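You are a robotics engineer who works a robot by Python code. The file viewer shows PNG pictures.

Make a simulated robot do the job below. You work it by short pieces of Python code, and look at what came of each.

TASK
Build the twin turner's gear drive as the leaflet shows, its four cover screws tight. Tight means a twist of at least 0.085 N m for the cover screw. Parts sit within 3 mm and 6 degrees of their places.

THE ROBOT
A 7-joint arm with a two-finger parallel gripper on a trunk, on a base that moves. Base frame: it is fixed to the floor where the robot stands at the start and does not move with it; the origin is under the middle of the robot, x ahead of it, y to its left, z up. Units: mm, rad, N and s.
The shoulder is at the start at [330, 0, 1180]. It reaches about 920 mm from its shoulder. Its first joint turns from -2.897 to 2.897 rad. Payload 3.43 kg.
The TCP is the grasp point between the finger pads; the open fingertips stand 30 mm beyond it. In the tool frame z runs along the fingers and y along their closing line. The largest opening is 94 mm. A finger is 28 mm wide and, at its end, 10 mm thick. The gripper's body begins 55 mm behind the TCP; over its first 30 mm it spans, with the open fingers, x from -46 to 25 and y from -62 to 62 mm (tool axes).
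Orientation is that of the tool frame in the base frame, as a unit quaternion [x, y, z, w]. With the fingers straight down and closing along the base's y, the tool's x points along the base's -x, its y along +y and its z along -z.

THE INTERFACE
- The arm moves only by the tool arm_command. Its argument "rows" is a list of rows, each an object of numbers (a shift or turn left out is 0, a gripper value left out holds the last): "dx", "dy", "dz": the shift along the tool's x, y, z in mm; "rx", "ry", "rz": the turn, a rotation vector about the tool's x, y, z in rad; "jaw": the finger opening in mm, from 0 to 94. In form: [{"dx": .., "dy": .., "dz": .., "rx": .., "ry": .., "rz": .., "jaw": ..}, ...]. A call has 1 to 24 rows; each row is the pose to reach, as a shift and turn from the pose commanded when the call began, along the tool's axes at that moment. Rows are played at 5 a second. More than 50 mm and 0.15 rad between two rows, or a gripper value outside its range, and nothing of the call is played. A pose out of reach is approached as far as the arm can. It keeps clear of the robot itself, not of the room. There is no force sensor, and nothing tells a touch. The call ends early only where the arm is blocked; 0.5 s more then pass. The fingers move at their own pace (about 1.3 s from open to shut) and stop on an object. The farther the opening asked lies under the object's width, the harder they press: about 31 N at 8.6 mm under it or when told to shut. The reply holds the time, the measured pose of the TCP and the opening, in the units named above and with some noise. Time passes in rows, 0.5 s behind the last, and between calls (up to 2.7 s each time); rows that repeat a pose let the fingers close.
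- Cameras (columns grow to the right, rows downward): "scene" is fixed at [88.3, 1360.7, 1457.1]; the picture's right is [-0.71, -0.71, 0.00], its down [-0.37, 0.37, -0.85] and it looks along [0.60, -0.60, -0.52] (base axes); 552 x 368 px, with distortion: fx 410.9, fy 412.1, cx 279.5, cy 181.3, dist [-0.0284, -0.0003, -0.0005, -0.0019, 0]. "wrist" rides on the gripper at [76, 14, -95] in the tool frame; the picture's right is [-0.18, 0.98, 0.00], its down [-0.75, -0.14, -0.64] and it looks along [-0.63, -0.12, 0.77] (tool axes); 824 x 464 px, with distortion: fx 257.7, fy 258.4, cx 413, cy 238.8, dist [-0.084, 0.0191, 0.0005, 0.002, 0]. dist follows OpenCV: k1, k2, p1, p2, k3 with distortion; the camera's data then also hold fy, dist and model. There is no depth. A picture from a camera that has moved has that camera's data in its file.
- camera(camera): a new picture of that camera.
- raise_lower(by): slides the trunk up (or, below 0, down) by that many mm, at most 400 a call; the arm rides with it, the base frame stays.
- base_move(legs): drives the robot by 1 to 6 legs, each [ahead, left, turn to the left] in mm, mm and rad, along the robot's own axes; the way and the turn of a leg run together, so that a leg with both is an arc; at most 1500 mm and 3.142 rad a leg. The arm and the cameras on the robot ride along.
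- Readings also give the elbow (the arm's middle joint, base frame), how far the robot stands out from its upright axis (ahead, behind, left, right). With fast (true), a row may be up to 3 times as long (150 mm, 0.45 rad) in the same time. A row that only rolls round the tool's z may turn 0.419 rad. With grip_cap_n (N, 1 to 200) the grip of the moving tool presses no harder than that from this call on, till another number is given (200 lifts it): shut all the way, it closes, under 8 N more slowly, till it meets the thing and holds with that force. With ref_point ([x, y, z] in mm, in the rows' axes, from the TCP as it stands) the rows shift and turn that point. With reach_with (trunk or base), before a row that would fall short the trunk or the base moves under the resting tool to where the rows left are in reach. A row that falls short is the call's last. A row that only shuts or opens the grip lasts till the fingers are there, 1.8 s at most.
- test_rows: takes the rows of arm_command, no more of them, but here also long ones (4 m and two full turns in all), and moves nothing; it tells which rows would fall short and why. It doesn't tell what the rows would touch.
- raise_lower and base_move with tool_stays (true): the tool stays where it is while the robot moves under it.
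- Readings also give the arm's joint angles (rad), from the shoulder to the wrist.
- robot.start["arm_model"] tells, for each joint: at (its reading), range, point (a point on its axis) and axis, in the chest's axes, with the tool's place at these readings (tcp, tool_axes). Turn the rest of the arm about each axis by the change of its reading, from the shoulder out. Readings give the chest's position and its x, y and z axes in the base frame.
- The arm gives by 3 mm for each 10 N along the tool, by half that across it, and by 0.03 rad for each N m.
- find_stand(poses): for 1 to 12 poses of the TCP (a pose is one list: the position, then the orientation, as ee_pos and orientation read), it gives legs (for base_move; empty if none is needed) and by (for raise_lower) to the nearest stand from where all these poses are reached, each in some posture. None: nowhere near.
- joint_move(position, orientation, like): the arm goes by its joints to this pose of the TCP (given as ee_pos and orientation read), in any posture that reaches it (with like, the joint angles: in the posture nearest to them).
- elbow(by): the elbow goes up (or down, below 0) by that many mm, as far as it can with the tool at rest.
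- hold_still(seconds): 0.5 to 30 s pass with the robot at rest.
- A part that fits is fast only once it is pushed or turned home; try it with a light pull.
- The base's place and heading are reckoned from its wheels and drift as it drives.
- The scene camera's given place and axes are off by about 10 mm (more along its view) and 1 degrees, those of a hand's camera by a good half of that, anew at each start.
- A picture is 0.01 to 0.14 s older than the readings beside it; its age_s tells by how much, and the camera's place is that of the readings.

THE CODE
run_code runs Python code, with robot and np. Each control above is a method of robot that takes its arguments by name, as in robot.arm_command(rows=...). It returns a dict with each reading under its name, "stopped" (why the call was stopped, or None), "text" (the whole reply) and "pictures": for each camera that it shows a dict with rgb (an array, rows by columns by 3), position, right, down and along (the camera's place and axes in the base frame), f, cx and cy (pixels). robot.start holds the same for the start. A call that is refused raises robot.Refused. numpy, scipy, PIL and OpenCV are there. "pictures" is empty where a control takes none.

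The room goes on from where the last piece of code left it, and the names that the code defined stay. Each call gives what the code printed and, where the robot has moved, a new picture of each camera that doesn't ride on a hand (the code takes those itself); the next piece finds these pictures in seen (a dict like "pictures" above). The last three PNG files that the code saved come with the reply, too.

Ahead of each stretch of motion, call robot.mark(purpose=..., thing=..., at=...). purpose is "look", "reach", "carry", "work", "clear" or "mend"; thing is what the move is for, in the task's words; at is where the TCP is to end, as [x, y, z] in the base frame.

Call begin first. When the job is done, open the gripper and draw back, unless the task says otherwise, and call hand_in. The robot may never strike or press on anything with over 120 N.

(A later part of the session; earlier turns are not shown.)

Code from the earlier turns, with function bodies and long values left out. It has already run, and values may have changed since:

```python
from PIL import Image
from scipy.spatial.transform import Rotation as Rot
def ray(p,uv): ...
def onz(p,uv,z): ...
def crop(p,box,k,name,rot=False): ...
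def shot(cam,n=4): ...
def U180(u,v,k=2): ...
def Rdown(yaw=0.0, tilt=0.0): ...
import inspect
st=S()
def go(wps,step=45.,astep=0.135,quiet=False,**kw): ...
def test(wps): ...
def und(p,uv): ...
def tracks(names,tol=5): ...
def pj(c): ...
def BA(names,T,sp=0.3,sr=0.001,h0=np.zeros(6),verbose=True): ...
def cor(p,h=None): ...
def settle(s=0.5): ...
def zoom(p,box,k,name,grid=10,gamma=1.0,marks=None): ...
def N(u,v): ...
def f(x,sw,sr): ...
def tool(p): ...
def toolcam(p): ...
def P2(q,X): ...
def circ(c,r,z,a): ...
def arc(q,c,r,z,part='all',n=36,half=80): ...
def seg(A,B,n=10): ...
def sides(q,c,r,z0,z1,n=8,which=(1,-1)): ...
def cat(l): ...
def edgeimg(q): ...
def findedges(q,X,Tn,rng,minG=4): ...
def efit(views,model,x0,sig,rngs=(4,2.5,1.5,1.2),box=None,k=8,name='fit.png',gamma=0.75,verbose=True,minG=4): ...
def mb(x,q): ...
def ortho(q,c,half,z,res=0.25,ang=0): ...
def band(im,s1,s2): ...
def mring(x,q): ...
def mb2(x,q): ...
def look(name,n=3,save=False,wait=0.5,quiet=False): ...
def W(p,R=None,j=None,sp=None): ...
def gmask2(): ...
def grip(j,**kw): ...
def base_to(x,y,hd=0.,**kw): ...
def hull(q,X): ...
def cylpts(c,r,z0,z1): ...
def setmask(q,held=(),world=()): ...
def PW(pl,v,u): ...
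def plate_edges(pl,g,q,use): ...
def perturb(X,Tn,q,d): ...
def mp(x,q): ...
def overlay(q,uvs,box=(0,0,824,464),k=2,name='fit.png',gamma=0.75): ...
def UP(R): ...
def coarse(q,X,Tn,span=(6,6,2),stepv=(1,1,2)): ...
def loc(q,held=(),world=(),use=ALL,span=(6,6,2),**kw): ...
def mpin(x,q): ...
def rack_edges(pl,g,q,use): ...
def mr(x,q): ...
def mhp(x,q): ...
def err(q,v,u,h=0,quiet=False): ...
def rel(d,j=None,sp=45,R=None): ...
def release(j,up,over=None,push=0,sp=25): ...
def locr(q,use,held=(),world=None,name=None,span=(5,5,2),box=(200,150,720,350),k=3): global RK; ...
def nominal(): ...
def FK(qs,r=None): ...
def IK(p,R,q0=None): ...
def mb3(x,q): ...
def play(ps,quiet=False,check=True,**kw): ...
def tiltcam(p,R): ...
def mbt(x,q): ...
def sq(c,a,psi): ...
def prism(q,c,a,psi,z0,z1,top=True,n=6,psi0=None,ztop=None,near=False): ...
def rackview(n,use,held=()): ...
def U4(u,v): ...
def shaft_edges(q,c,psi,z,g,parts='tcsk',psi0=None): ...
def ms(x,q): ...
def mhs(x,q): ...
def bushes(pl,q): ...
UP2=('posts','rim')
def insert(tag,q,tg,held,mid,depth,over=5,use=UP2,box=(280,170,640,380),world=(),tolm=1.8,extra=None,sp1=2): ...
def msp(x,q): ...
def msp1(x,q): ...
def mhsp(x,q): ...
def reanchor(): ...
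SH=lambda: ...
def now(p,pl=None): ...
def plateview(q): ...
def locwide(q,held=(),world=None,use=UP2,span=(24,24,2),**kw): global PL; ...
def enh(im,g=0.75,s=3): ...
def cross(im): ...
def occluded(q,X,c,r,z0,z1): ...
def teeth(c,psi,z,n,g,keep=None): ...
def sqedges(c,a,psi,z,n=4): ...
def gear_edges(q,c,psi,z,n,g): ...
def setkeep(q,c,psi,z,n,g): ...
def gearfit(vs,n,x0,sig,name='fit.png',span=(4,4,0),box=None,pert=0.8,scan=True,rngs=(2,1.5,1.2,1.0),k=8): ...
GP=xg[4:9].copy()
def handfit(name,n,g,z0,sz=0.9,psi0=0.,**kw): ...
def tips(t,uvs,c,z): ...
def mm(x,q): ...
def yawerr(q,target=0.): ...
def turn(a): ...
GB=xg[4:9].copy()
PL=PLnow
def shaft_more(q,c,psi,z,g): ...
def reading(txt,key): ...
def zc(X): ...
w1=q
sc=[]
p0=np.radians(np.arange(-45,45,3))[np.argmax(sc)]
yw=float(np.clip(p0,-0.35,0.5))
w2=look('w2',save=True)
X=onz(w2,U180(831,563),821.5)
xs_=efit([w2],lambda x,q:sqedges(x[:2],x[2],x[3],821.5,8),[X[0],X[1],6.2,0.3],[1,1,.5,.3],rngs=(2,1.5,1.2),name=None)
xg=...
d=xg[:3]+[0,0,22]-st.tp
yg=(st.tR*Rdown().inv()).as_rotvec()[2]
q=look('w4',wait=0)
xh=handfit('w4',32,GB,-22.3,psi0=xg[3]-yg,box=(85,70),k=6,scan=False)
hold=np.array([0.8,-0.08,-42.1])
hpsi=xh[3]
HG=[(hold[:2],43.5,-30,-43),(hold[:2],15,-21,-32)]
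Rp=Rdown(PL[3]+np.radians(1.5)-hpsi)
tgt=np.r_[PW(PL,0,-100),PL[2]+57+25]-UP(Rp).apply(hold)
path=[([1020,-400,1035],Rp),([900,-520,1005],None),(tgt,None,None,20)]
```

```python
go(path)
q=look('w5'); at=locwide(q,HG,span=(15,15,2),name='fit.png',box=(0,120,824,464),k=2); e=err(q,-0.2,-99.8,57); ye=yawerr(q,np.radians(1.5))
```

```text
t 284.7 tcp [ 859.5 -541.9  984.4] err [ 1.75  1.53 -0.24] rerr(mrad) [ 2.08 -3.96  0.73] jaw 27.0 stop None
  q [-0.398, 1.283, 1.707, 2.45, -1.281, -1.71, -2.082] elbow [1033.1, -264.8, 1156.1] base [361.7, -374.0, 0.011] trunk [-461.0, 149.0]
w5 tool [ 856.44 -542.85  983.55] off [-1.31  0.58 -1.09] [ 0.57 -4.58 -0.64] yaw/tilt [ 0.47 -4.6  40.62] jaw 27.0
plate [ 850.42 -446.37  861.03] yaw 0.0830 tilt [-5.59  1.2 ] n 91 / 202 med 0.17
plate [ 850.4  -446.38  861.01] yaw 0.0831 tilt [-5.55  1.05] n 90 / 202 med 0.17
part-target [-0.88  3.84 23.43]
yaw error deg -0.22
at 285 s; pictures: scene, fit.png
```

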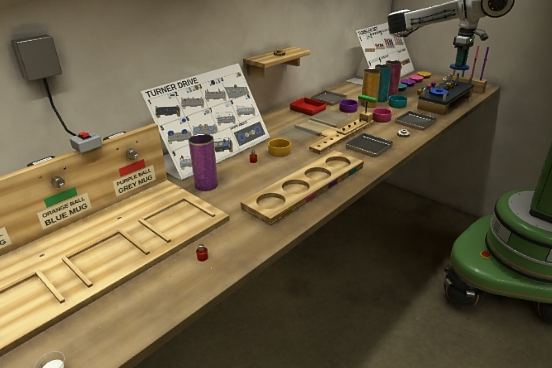

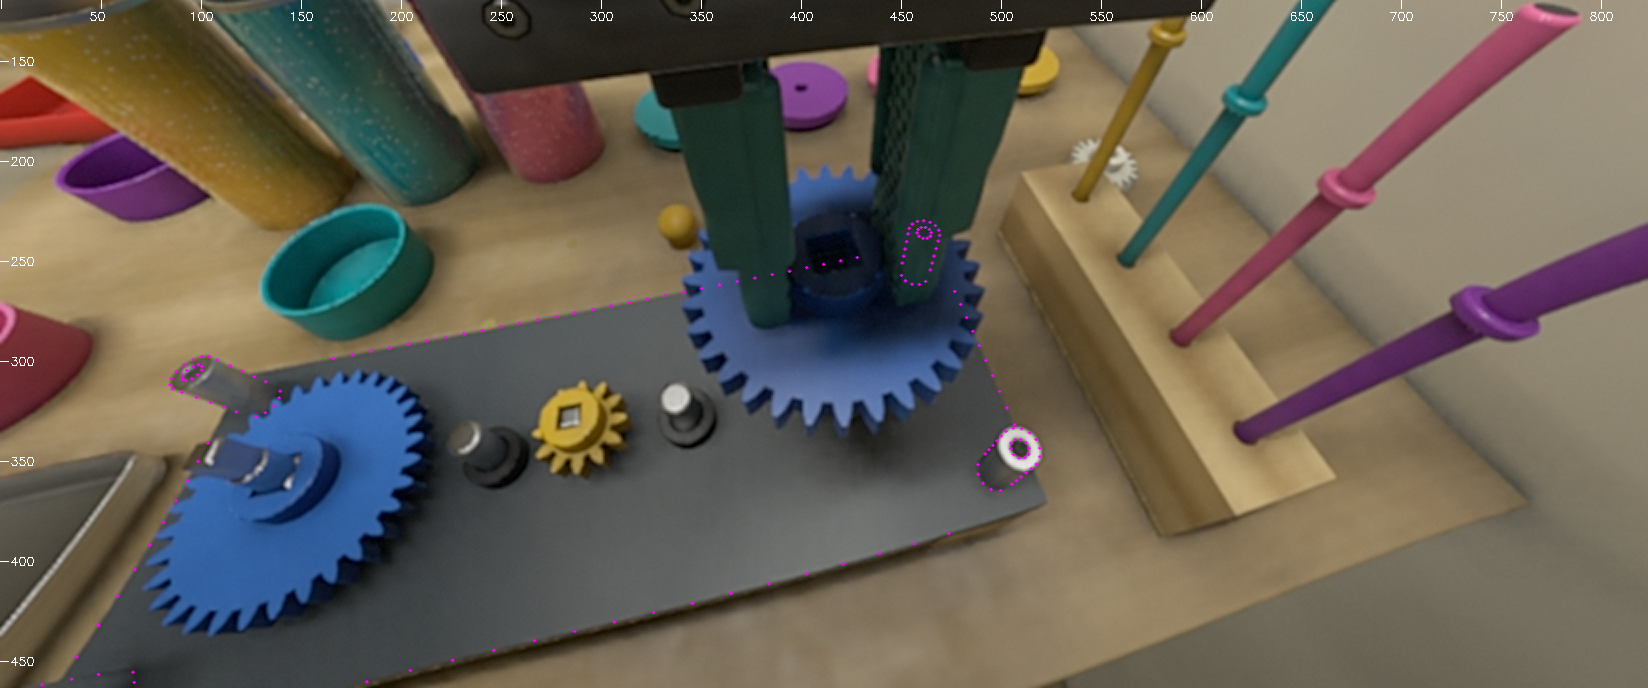

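```python
GEARS=[(100,43.5)]
SH=lambda:[(PW(PL,0,u),7,PL[2]+4,PL[2]+57) for u in(100,-100)]+[(PW(PL,0,u),11,PL[2],PL[2]+30) for u in(37.5,0,-37.5)]+[(PW(PL,0,u),r,PL[2]+9,PL[2]+21) for u,r in GEARS]
robot.mark(purpose='work',thing='blue gear',at=[858,-546,914])
go([rel(-e+[0,0,8],sp=8),rel(-e+[0,0,-8],sp=4)],quiet=True)
q=look('w6'); at=loc(q,HG,SH(),use=UP2,span=(2,2,2)); e=err(q,-0.1,-99.9,30); ye=yawerr(q,np.radians(1.2))
assert e[2]<21.5
go([rel(-e+[0,0,3],sp=4,R=turn(-ye)),rel(-e+[0,0,-6],sp=2)],quiet=True)
q=look('w7'); at=loc(q,HG,SH(),use=UP2,span=(2,2,2),name='fit.png',box=(280,170,580,370),k=5); e=err(q,0,-100,30); ye=yawerr(q)
if e[2]<-4:
    go([rel([-e[0]*.5,-e[1]*.5,-24-e[2]],sp=3.5,R=turn(-ye))],quiet=True)
    q=look('w8'); at=loc(q,HG,SH(),use=UP2,span=(2,2,2),name='fit.png',box=(280,170,580,370),k=5); e=err(q,0,-100,10); ye=yawerr(q)
```

```text
w6 tool [ 856.28 -548.16  953.2 ] off [-2.35 -0.89 -0.  ] [ 0.58 -4.02 -0.85] yaw/tilt [ 0.5  -4.03 40.42] jaw 27.0
plate [ 849.35 -446.89  861.82] yaw 0.0827 tilt [-5.75  2.58] n 86 / 202 med 0.17
part-target [ 0.15 -0.86 19.42]
yaw error deg 0.09
w7 tool [ 856.86 -547.03  927.59] off [-1.62 -0.62 -0.2 ] [ 0.8  -2.55  2.09] yaw/tilt [ 0.75 -2.56 41.83] jaw 27.0
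plate [ 850.2  -447.23  861.94] yaw 0.0844 tilt [-3.95  2.42] n 75 / 202 med 0.17
part-target [-0.56  0.33 -6.31]
yaw error deg 1.27
w8 tool [ 856.26 -546.68  912.2 ] off [-2.5 -0.1  2.1] [-2.54 -4.81  5.6 ] yaw/tilt [-2.58 -4.79 23.14] jaw 27.0
plate [ 849.24 -446.94  860.95] yaw 0.0847 tilt [-3.93  1.71] n 68 / 202 med 0.17
part-target [-0.22  0.25 -0.77]
yaw error deg 0.18
at 292 s; pictures: scene, fit.png
```

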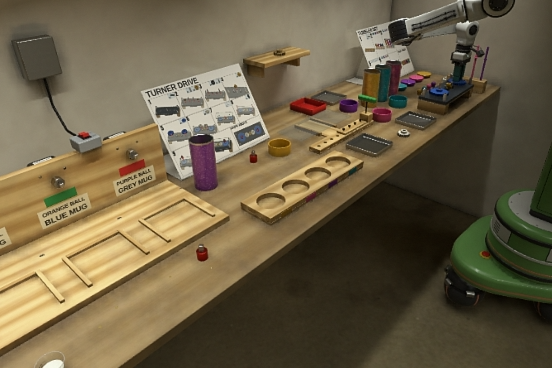

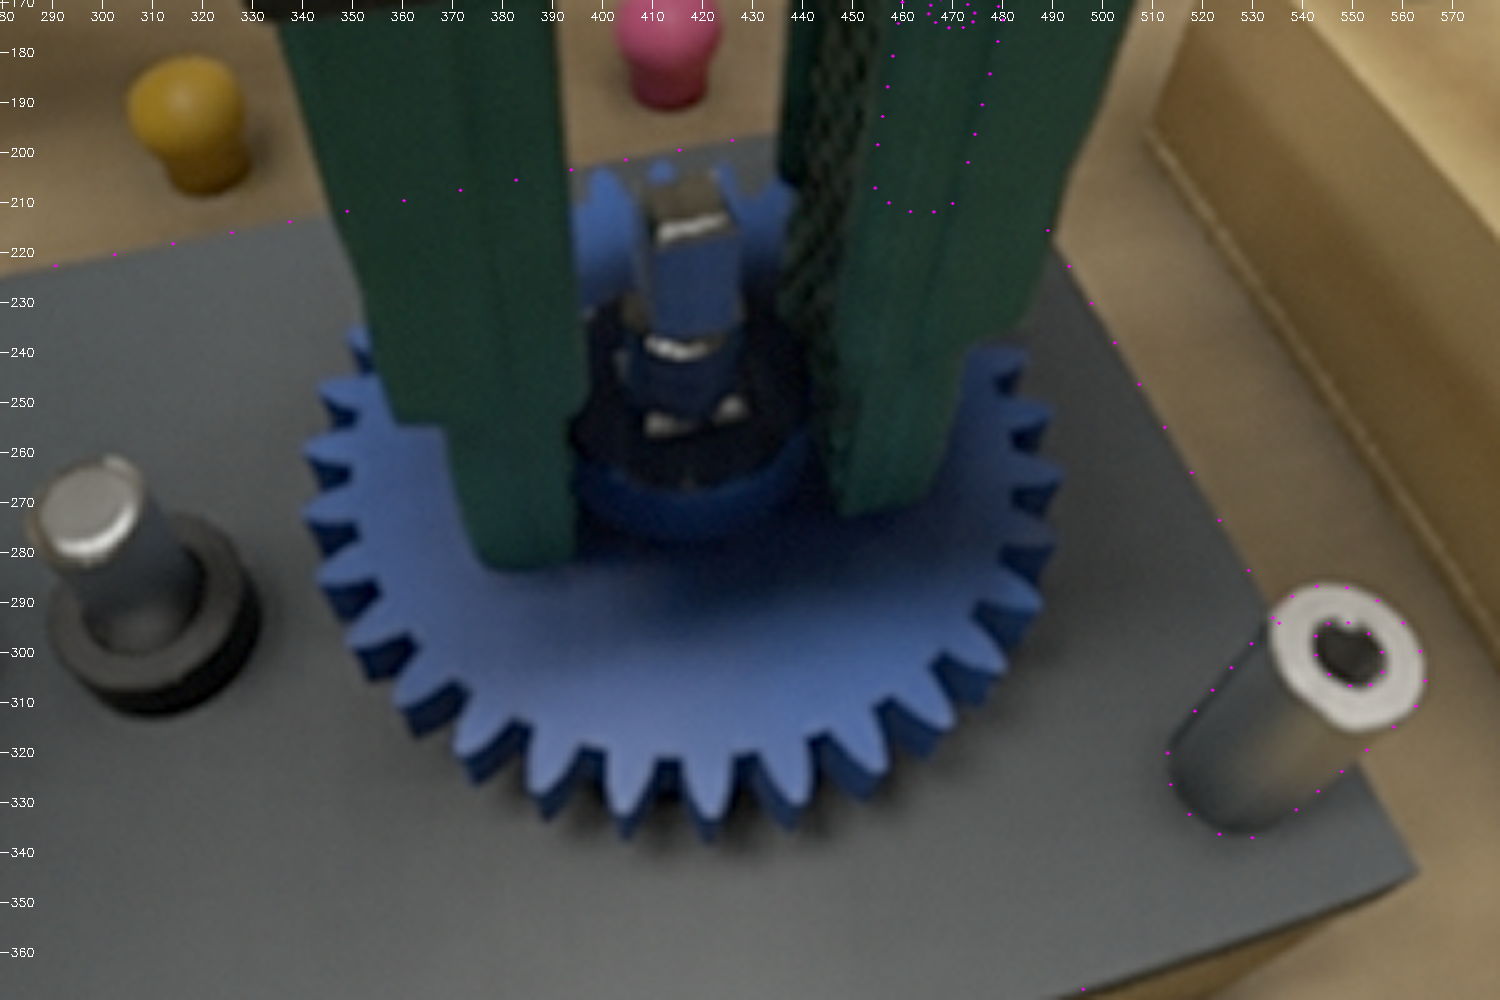

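```python
print(st.p, st.jaw)
robot.mark(purpose='clear',thing='blue gear',at=[float(x) for x in st.p+np.array([0,0,73])])
go(release(38,70,3.5))
GEARS=[(100,43.5),(-100,43.5)]
q=look('g2done',save=True,wait=0.3)
print(st.p, st.r['joints'] if 'joints' in st.r else st.r.keys())
import inspect
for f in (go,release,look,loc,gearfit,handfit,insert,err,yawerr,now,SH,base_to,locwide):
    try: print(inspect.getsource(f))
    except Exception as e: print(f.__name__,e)
```

```text
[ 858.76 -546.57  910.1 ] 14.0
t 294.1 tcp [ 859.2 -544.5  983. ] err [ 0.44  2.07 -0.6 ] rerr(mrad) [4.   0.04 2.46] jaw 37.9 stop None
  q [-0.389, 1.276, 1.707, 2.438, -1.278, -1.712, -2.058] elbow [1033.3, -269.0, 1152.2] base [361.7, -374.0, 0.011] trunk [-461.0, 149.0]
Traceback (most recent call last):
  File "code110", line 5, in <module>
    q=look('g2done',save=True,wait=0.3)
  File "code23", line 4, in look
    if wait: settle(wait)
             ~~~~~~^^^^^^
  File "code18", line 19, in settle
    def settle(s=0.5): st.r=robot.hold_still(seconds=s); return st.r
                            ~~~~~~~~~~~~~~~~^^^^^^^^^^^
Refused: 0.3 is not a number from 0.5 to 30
at 294 s; pictures: scene
```

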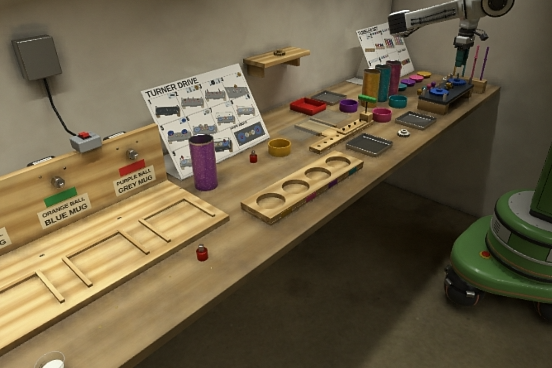

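```python
q=look('g2done',save=True)
print(st.p, st.r.keys())
```

```text
g2done tool [ 856.48 -547.21  981.77] off [-2.29 -0.63 -1.84] [ 2.06 -1.21  2.12] yaw/tilt [ 2.05 -1.23 19.66] jaw 37.9
[ 858.76 -546.57  983.6 ] dict_keys(['stopped', 'text', 'time', 'ee_pos', 'orientation', 'grip_width', 'joint angles', 'elbow', 'trunk travel left (down, up)', 'robot x, y, heading', 'stands out', 'chest position', 'chest axes', 'pictures'])
at 295 s; pictures: scene, g2done.png
```

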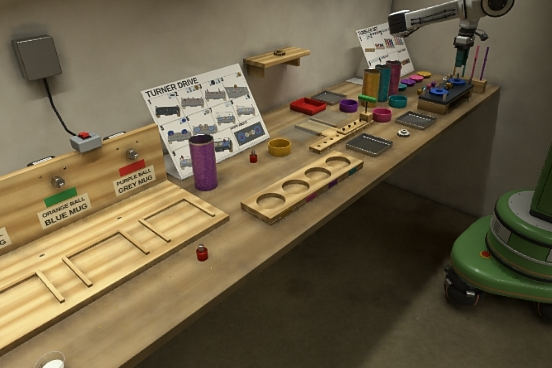

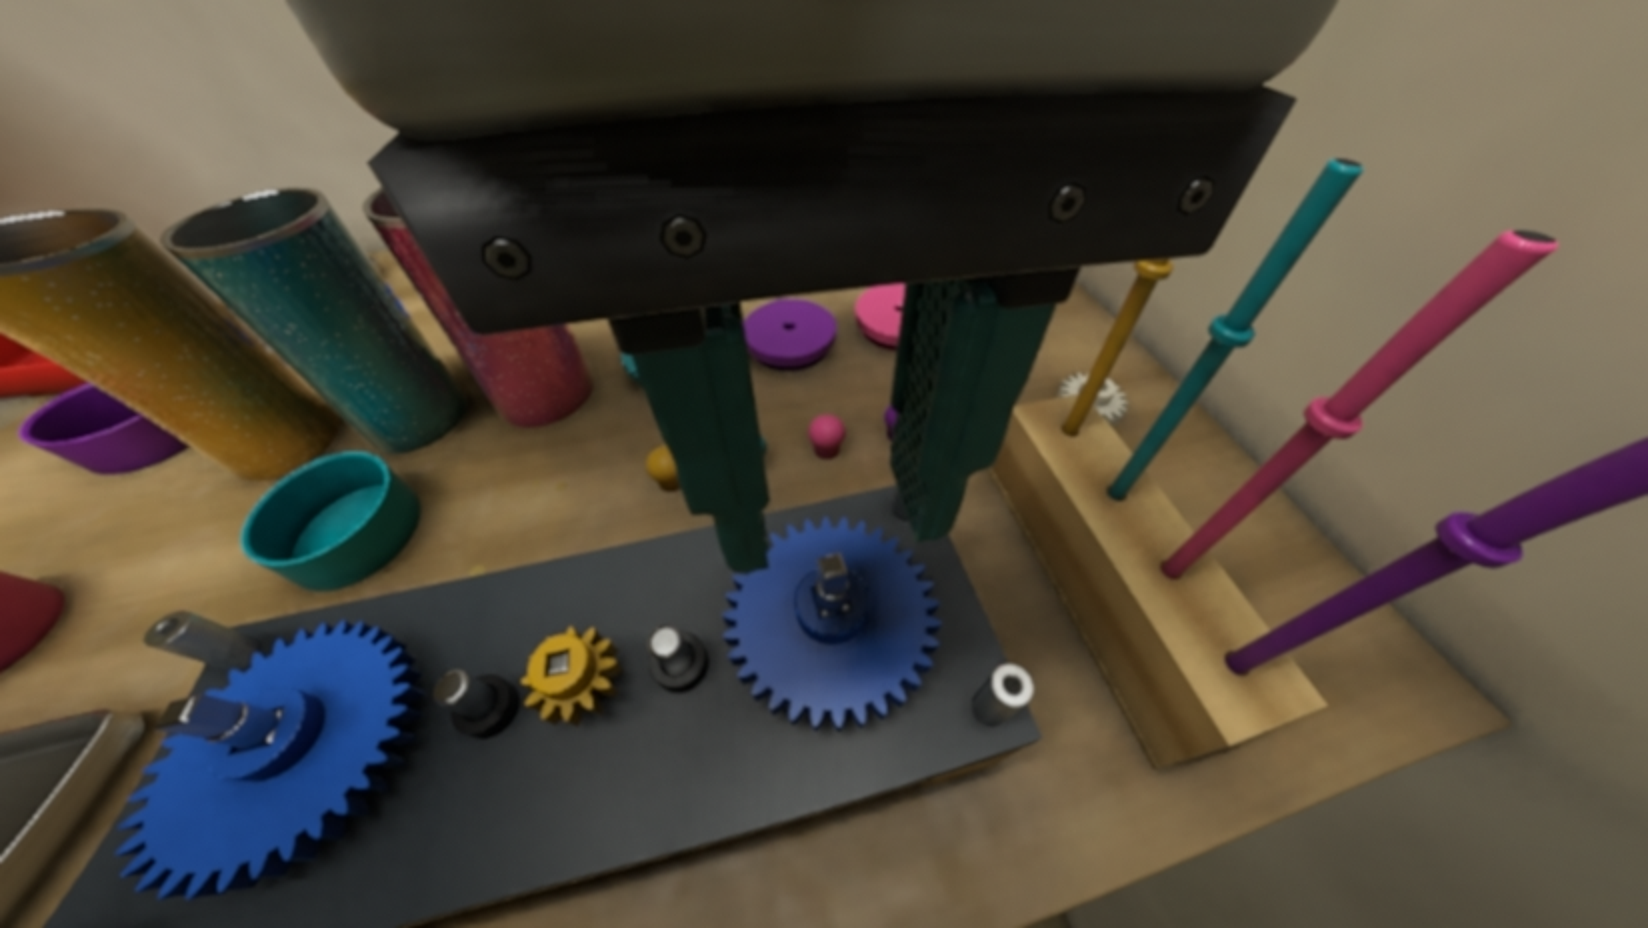

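```python
at=loc(q,(),SH(),use=UP2,span=(4,4,2),name='fit.png')
pv=plateview(q); qq=setmask(cor('g2done')); pv['mask']=qq['mask']
xs={}
for nm,n,u,g in (('R',32,-100,GB),('P',12,0,GP),('L',32,100,GB)):
    xs[nm]=gearfit([pv],n,[0,u,30,0,*g],[1.5,1.5,.5,.05,.05,.05,.05,.1,.1],span=(1.6,1.6,0),scan=True,name='fit%s.png'%nm,k=5)
```

```text
plate [ 849.79 -447.37  860.35] yaw 0.0857 tilt [-4.86  0.47] n 94 / 202 med 0.17
fit [ -0.56 -99.65  30.55  -0.    13.73   6.18   9.81   1.91   1.03] sd [0.17 0.06 0.42 0.   0.05 0.05 0.05 0.05 0.05] med px 0.12 n 136 / 174
psi deg -0.21
fit [-0.4  -0.31 30.59 -0.01 10.19  4.2   9.86  1.91  1.07] sd [0.19 0.19 0.46 0.   0.04 0.04 0.05 0.06 0.06] med px 0.14 n 78 / 83
psi deg -0.70
fit [ -0.41 100.46  30.32   0.    13.73   6.18   9.78   1.88   1.04] sd [0.17 0.38 0.41 0.   0.04 0.05 0.05 0.04 0.05] med px 0.14 n 150 / 174
psi deg 0.01
at 295 s; pictures: fitR.png, fitP.png, fitL.png
```

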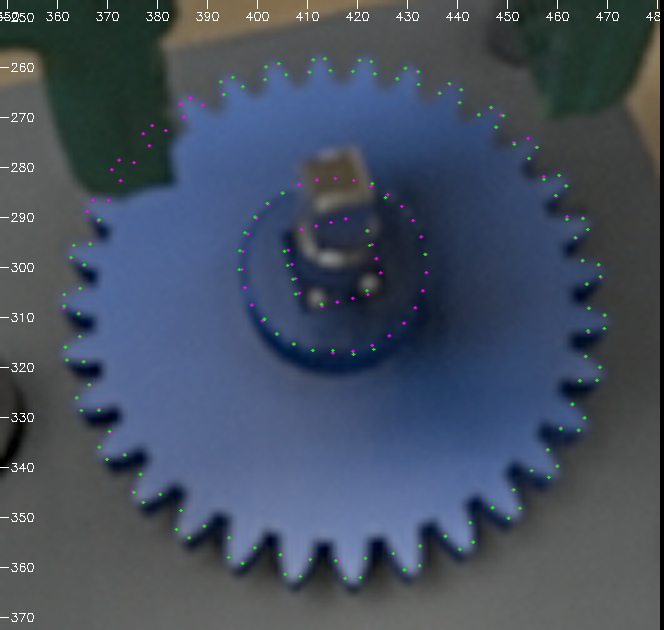

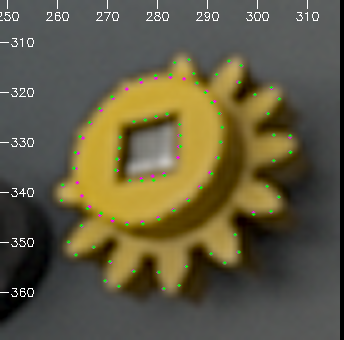

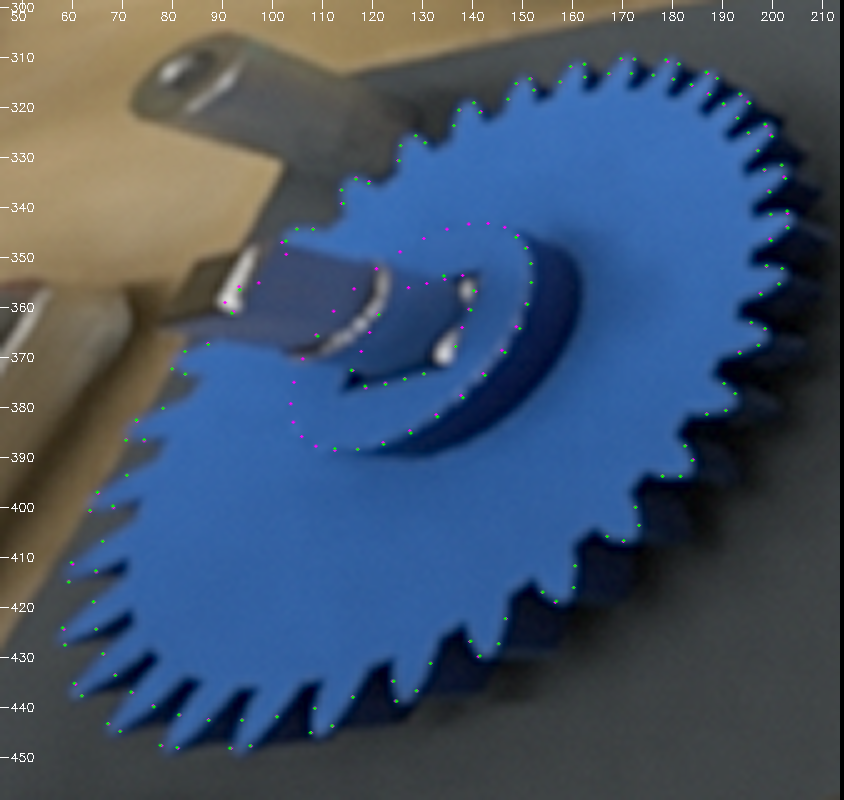

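```python
zoom(q,(515,170,585,225),14,'z.png')
print('white2',onz(q,U180(1093,397),811), now([976,-820,811]), 'white1', now([776,-23,811]))
# straws
for nm,b,t in (('y',(1072,430),(1153,265)),('t',(1118,494),(1345,163)),('p',(1171,571),(1527,236)),('v',(1240,665),(1477,537))):
    B=onz(q,U180(*b),856); o,v=ray(q,U180(*t)); s=((B[:2]-o[:2])@v[:2])/(v[:2]@v[:2]); print(nm,B,o+s*v)
for uv in ((1014,407),(1229,744),(1326,704)): print(onz(q,U180(*uv),856))
for uv in ((1160,768),(1510,722),(1085,285),(1300,520)): print(onz(q,U180(*uv),800))
im=ortho(q,(950,-700),(220,220),800.5,res=0.5); Image.fromarray(enh(im)).save('o.png')
print(st.r['joint angles'],st.r['elbow'],st.r['stands out'])
```

```text
white2 [1010.29 -772.94  811.  ] [1017.51 -784.45  811.  ] white1 [784.86   3.64 811.  ]
y [ 947.53 -705.01  856.  ] [ 948.77 -703.79  960.07]
t [ 901.54 -708.27  856.  ] [ 903.27 -707.05 1019.63]
p [ 856.09 -710.93  856.  ] [ 857.64 -710.25 1019.86]
v [ 810.31 -716.    856.  ] [ 811.69 -715.76  959.74]
[ 970.58 -678.74  856.  ]
[ 784.46 -691.89  856.  ]
[ 788.77 -742.12  856.  ]
[ 783.74 -693.56  800.  ]
[ 766.8  -883.34  800.  ]
[1165.3  -856.08  800.  ]
[ 891.2  -867.11  800.  ]
[-0.389, 1.274, 1.709, 2.438, -1.278, -1.712, -2.056] [1032.1, -267.6, 1152.6] [751.0, 450.0, 334.0, 326.0]
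at 295 s; pictures: z.png, o.png
```

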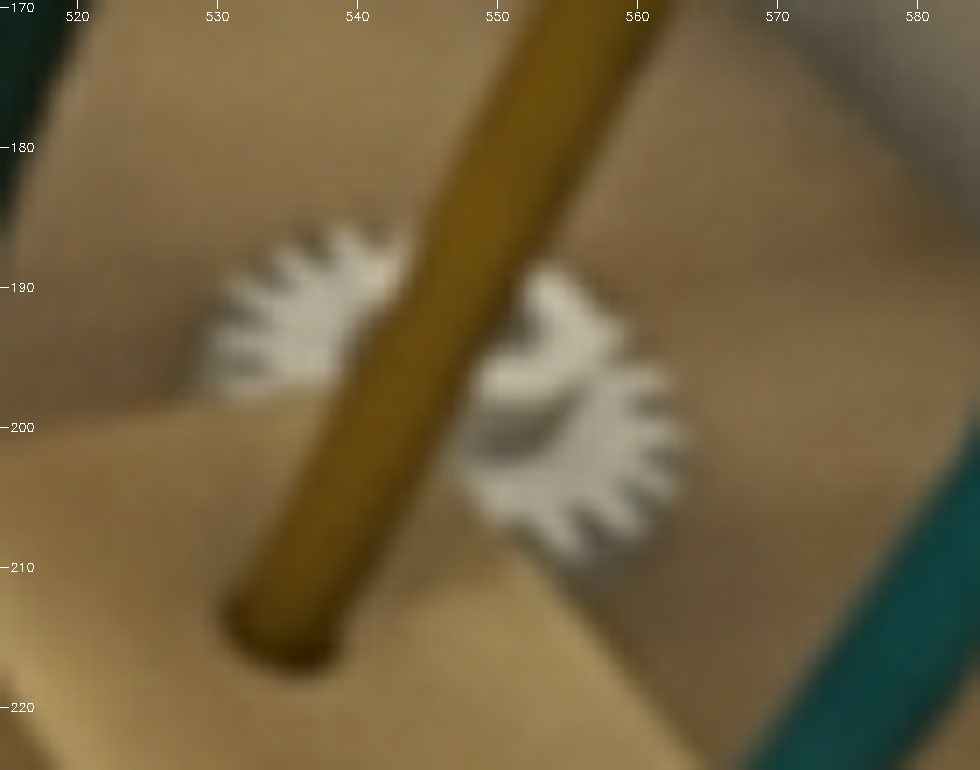

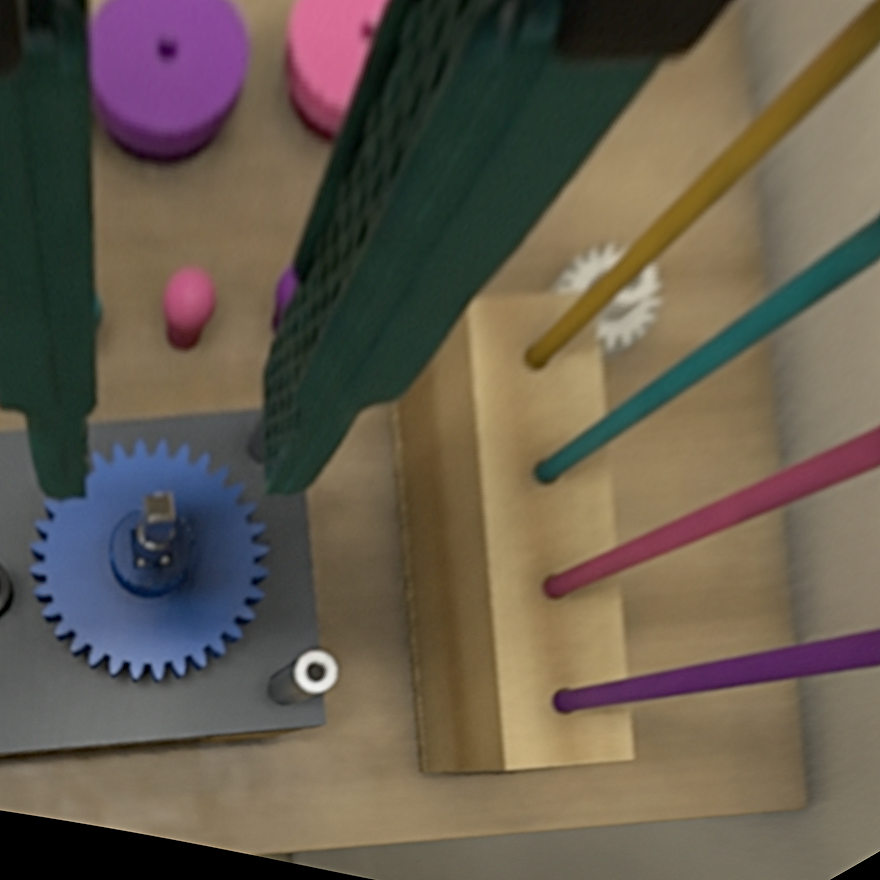

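```python
robot.mark(purpose='reach',thing='white idler gear',at=[1011,-776,843])
Rw=Rdown(0.10)
wps=[W((985,-590,1005),Rdown(0.05),40),W((1022,-660,1005),Rdown(0.08),40),W((1020,-750,1000),Rw,40),W((1014,-774,965),Rw,40,30),W((1012,-775,900),Rw,40,25)]
test(wps)
for w in wps:
    pass
print(robot.start['arm_model'])
```

```text
every row is in reach
{'at': [-1.80066, 1.53467, 1.12277, 1.86174, -1.66993, -2.0101, -0.0754], 'range': [[-2.86234, 2.86234], [-1.15192, 2.16421], [-2.56563, 2.56563], [0.03491, 2.56563], [-2.86234, 2.86234], [-2.00713, 2.00713], [-3.00197, 3.00197]], 'point': [[-0.1, -0.2, 100.3], [-0.1, -0.2, 0.3], [-25.5, 108.1, -3.8], [-51.8, 369.1, 3.1], [44.5, 399.3, 51.3], [241.5, 319.7, 146.4], [241.5, 319.7, 76.4]], 'axis': [[0.0001, 0.0002, -1.0], [0.9737, 0.2278, 0.0001], [-0.2276, 0.9731, -0.0361], [0.4293, 0.0671, -0.9007], [0.9026, -0.068, 0.4252], [-0.0751, -0.9972, -0.0001], [-0.0001, 0.0001, -1.0]], 'slides': [False, False, False, False, False, False, False], 'tcp': [241.5, 319.7, -58.6], 'tool_axes': [[-1.0, -0.0003, 0.0001], [-0.0003, 1.0, 0.0001], [-0.0001, 0.0001, -1.0]]}
at 295 s; pictures: scene
```

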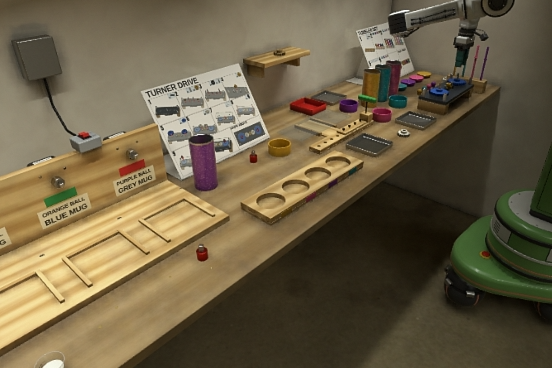

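```python
q0=None
for p in ((985,-590,1005),(1022,-660,1005),(1020,-750,1000),(1012,-775,900),(1011,-776,843)):
    q0=IK(np.array(p,float),Rw,q0); o=FK(q0); print(p,np.round(q0,2)); print(np.round(o[0][3:6]),np.round(o[1][5],2))
```

```text
(985, -590, 1005) [-0.39  1.34  1.57  2.06 -1.37 -1.68 -1.75]
[[1040. -265. 1183.]
 [1068. -374. 1186.]
 [ 985. -590. 1210.]] [-1.    0.08 -0.  ]
(1022, -660, 1005) [-0.2   1.36  1.53  1.81 -1.37 -1.66 -1.69]
[[1055. -332. 1190.]
 [1090. -438. 1191.]
 [1022. -660. 1210.]] [-1.    0.01 -0.  ]
(1020, -750, 1000) [ 0.05  1.37  1.51  1.57 -1.37 -1.63 -1.69]
[[1054. -422. 1193.]
 [1089. -528. 1191.]
 [1020. -750. 1205.]] [-1.    0.02 -0.  ]
(1012, -775, 900) [ 0.12  1.24  1.6   1.42 -1.24 -1.49 -1.65]
[[1035. -447. 1143.]
 [1073. -551. 1122.]
 [1012. -775. 1105.]] [-1.   -0.02 -0.  ]
(1011, -776, 843) [ 0.14  1.16  1.65  1.34 -1.18 -1.41 -1.62]
[[1023. -452. 1115.]
 [1063. -552. 1084.]
 [1011. -776. 1048.]] [-1.   -0.05 -0.  ]
at 295 s; pictures: none, as the robot has not moved
```

```python
s=shot('scene',4); crop(s,(370,0,552,140),8,'z.png')
o=FK(st.r['joint angles']); print(np.round(o[0]),np.round(o[1],2))
```

```text
[[ 692. -371. 1366.]
 [ 692. -371. 1266.]
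 [ 790. -330. 1233.]
 [1032. -268. 1152.]
 [1016. -379. 1156.]
 [ 859. -547. 1187.]
 [ 858. -547. 1117.]] [[-0.    0.   -1.  ]
 [ 0.39 -0.92 -0.  ]
 [ 0.88  0.37 -0.29]
 [-0.32  0.01 -0.95]
 [-0.45 -0.88  0.14]
 [-0.89  0.45  0.  ]
 [-0.    0.   -1.  ]]
at 295 s; pictures: z.png
```

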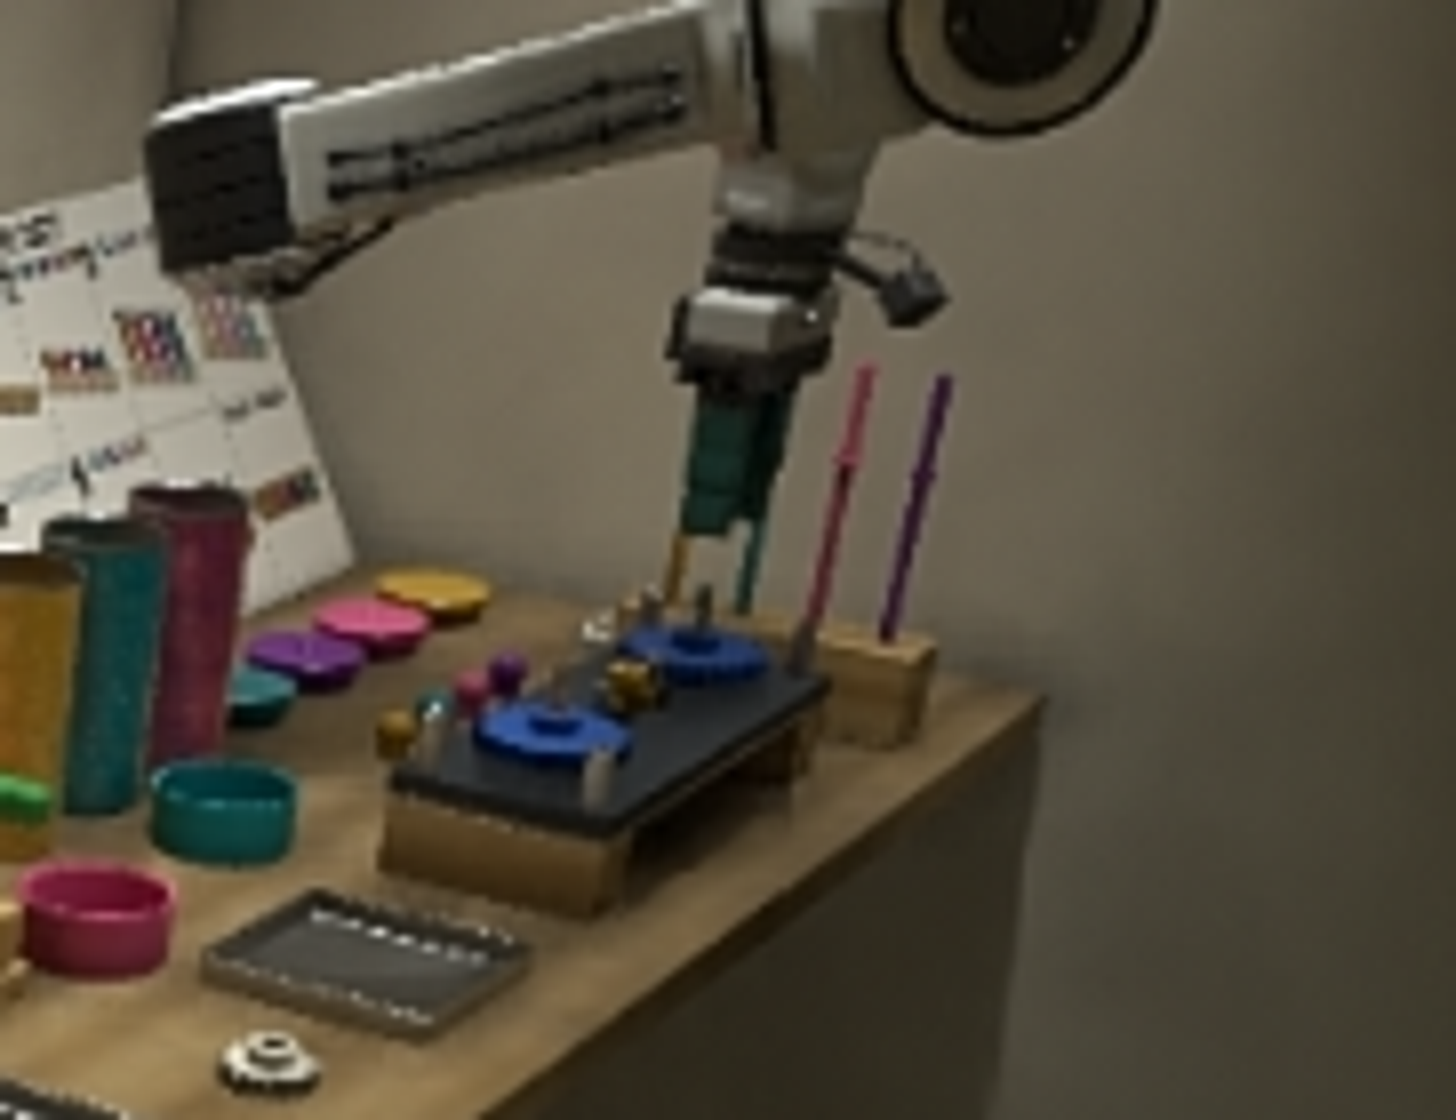

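```python
robot.mark(purpose='reach',thing='white idler gear',at=[1011,-776,843])
go(wps)
q=look('x1',save=True)
```

```text
t 297.8 tcp [1014.1 -773.6  901.1] err [-0.19  0.77 -0.74] rerr(mrad) [ 4.06 -1.12  2.13] jaw 39.7 stop None
  q [0.119, 1.243, 1.609, 1.422, -1.251, -1.489, -1.649] elbow [1037.0, -445.5, 1146.5] base [361.7, -374.0, 0.011] trunk [-461.0, 149.0]
x1 tool [1013.86 -773.2   900.84] off [-0.43  1.16 -0.99] [ 2.47 -0.49  3.45] yaw/tilt [  0.45   0.7  101.33] jaw 39.7
at 298 s; pictures: scene, x1.png
```

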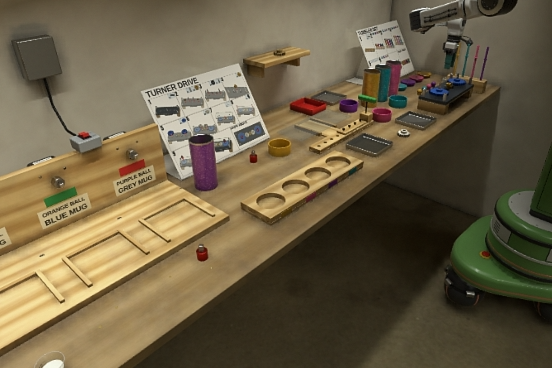

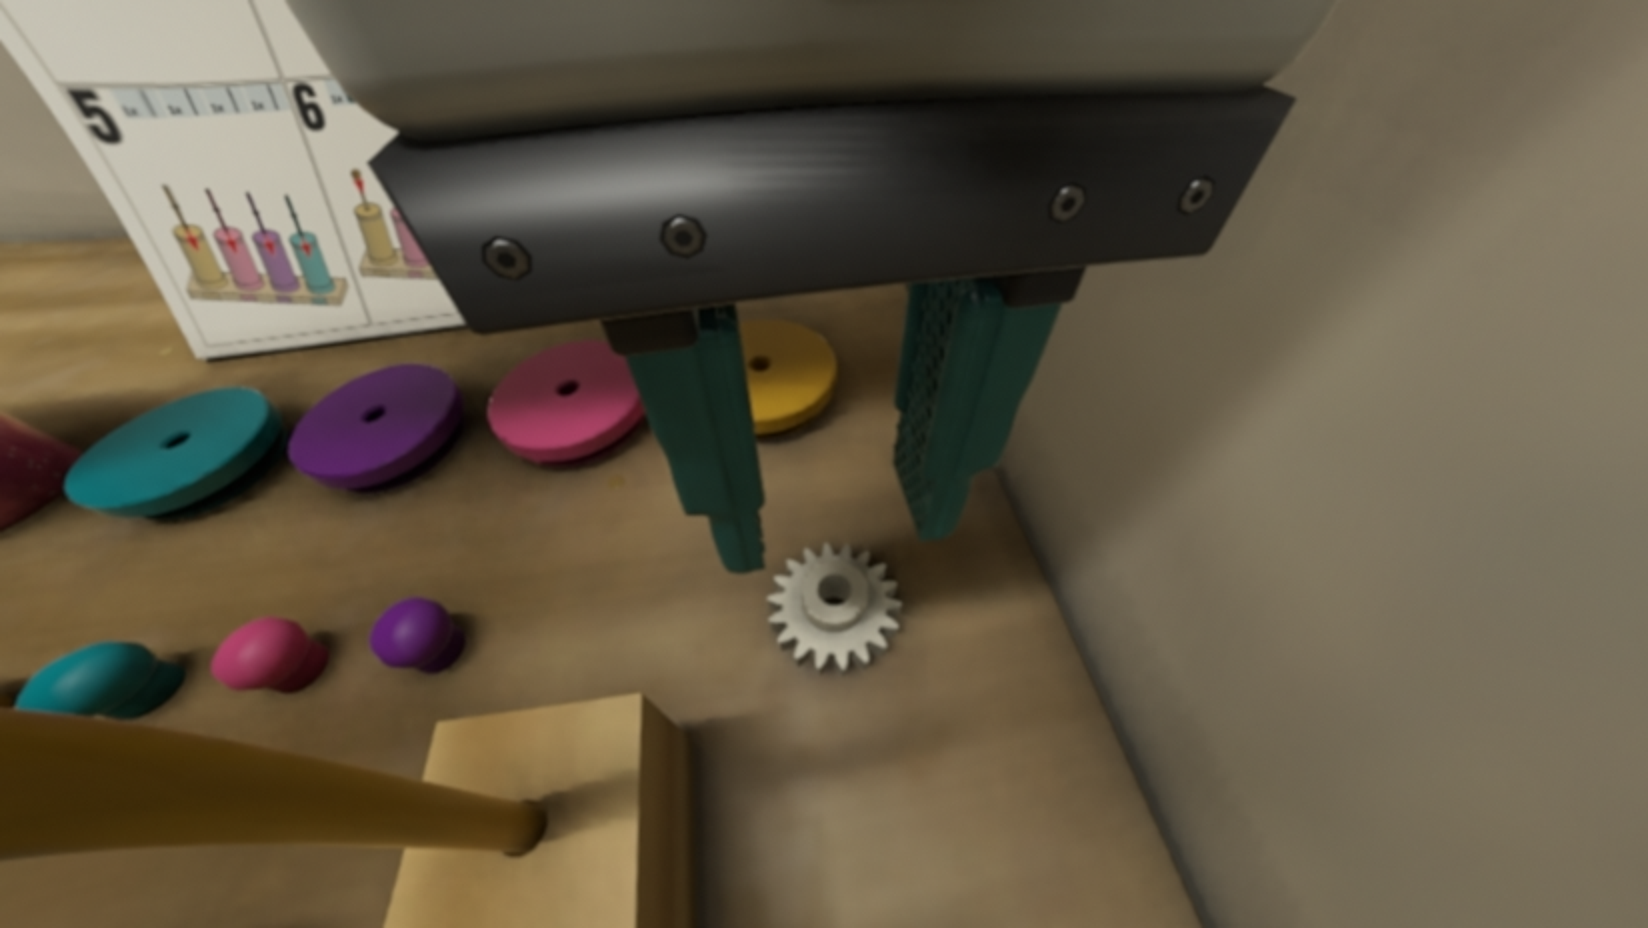

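```python
setmask(q)
c=onz(q,U180(833,589),820.5); print(c, np.linalg.norm(onz(q,U180(804,594),820.5)-onz(q,U180(868,589),820.5)),np.linalg.norm(onz(q,U180(817,590),820.5)-onz(q,U180(850,587),820.5)))
xw=gearfit([q],18,[c[0],c[1],820.5,0.1,11.5,5.7,9.85,1.83,0.97],[3,3,2,.2,1,.5,.2,.1,.1],span=(2,2,0),name='fit.png',k=10)
```

```text
[1013.7  -774.04  820.5 ] 22.66771093588052 11.742641450416135
fit [1013.17 -774.34  821.27    0.03   12.04    5.78    9.88    1.84    0.98] sd [0.5  0.08 1.13 0.   0.12 0.08 0.15 0.07 0.07] med px 0.11 n 109 / 122
psi deg 1.89
at 298 s; pictures: fit.png
```

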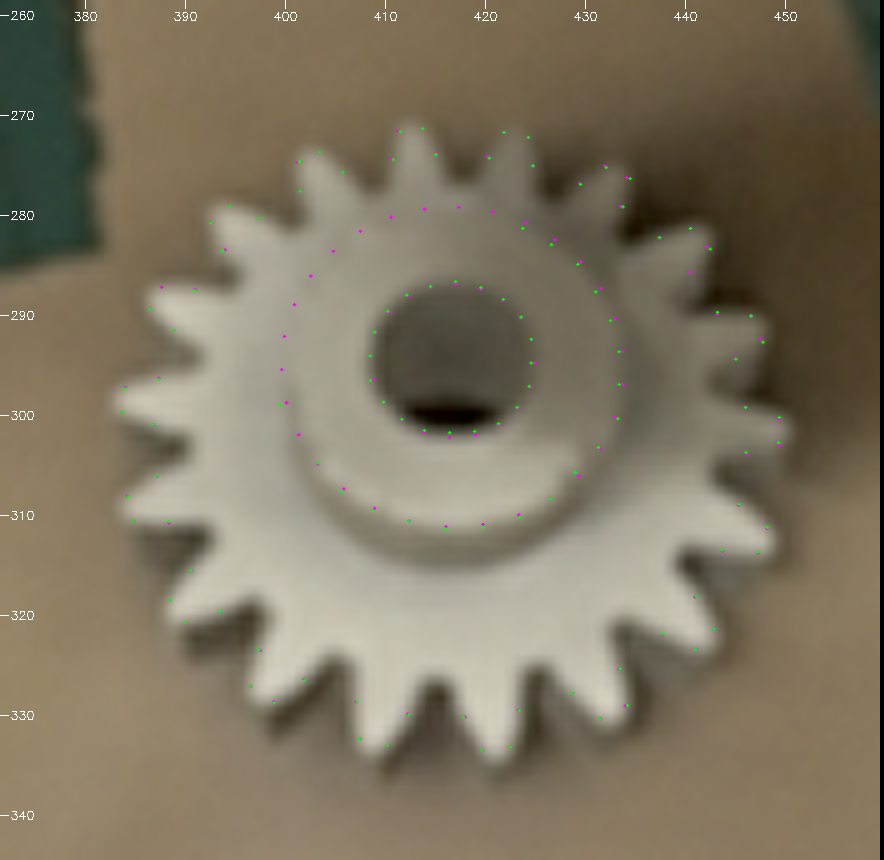

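```python
GW=[11.9,5.75,9.88,1.84,0.98]
Rg=Rdown(xw[3])
go([W((xw[0],xw[1],860),Rg,34,20),W((xw[0],xw[1],843.5),Rg,34,9)])
q=look('x2',save=False)
t=toolcam('x2'); t['mask']=setmask(q)['mask']
x=gearfit([t],18,[0,0,-22.5,0,*GW],[3,3,1.5,.1,.3,.2,.1,.1,.1],span=(3,3,0),scan=False,name='fit.png',k=7)
```

```text
t 299.6 tcp [1014.7 -774.4  843.1] err [ 1.1   1.11 -1.39] rerr(mrad) [4.41 3.54 2.53] jaw 33.9 stop None
  q [0.141, 1.173, 1.662, 1.326, -1.203, -1.398, -1.539] elbow [1025.1, -452.0, 1120.6] base [361.7, -374.0, 0.011] trunk [-461.0, 149.0]
x2 tool [1013.77 -774.74  843.25] off [ 0.17  0.77 -1.24] [3.33 0.02 3.05] yaw/tilt [ 0.87  0.5  32.52] jaw 33.9
fit [ -0.31   0.93 -23.15   0.    11.81   5.91   9.89   1.84   0.92] sd [0.47 0.12 0.72 0.   0.12 0.07 0.09 0.07 0.07] med px 0.13 n 66 / 122
psi deg 0.06
at 300 s; pictures: scene, fit.png
```

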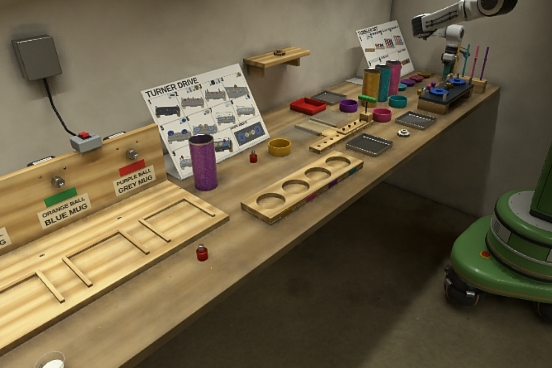

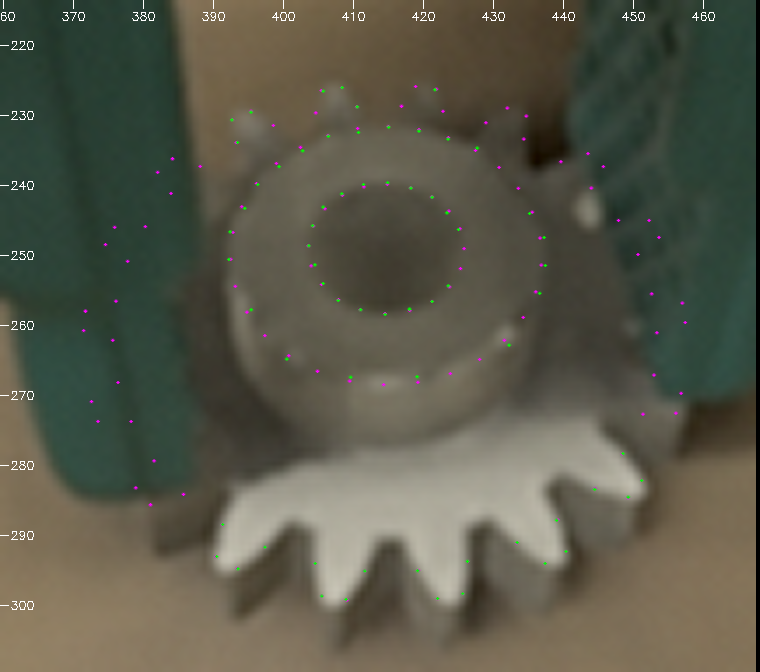

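```python
go([rel([0,0.9,-0.7],sp=5)],quiet=True); grip(11)
robot.mark(purpose='carry',thing='white idler gear',at=[float(v) for v in np.r_[PW(PL,0,-37.5),PL[2]+52]])
nominal()
Rp=Rdown(PL[3]); T=PW(PL,0,-37.5)
wps=[W((1015,-776,870),None,None,15),W((1020,-772,930),None,None,35),W((1024,-745,995),Rdown(0.06)),W((1022,-660,1005),Rp),W((985,-590,1005),Rp),W((T[0]+35,T[1]-25,985),Rp),W((T[0],T[1],PL[2]+30+42.3+22),Rp,None,28)]
go(wps)
q=look('x3',save=True)
x=handfit('x3',18,GW,-22.4,k=7)
```

```text
t 301.6 tcp [1013.7 -773.4  841.6] err [ 0.1   1.21 -2.19] rerr(mrad) [4.41 3.54 2.53] jaw 22.7 stop None
  q [0.14, 1.171, 1.663, 1.33, -1.201, -1.398, -1.541] elbow [1025.4, -450.0, 1120.7] base [361.7, -374.0, 0.011] trunk [-461.0, 149.0]
t 305.0 tcp [ 853.4 -484.4  953.9] err [ 0.4   0.33 -0.75] rerr(mrad) [3.91 2.17 2.35] jaw 22.7 stop None
  q [-0.648, 1.269, 1.864, 2.543, -1.164, -1.663, -1.998] elbow [991.8, -184.7, 1146.0] base [361.7, -374.0, 0.011] trunk [-461.0, 149.0]
x3 tool [ 851.72 -485.71  953.78] off [-1.28 -0.98 -0.87] [3.06 0.02 0.53] yaw/tilt [ 3.06 -0.11 86.22] jaw 22.7
fit [  0.62  -0.11 -23.33   0.    11.9    5.8    9.9    1.77   0.88] sd [0.37 0.09 0.55 0.   0.03 0.08 0.09 0.08 0.07] med px 0.18 n 41 / 122
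psi deg 0.04
at 306 s; pictures: scene, x3.png, fit.png
```

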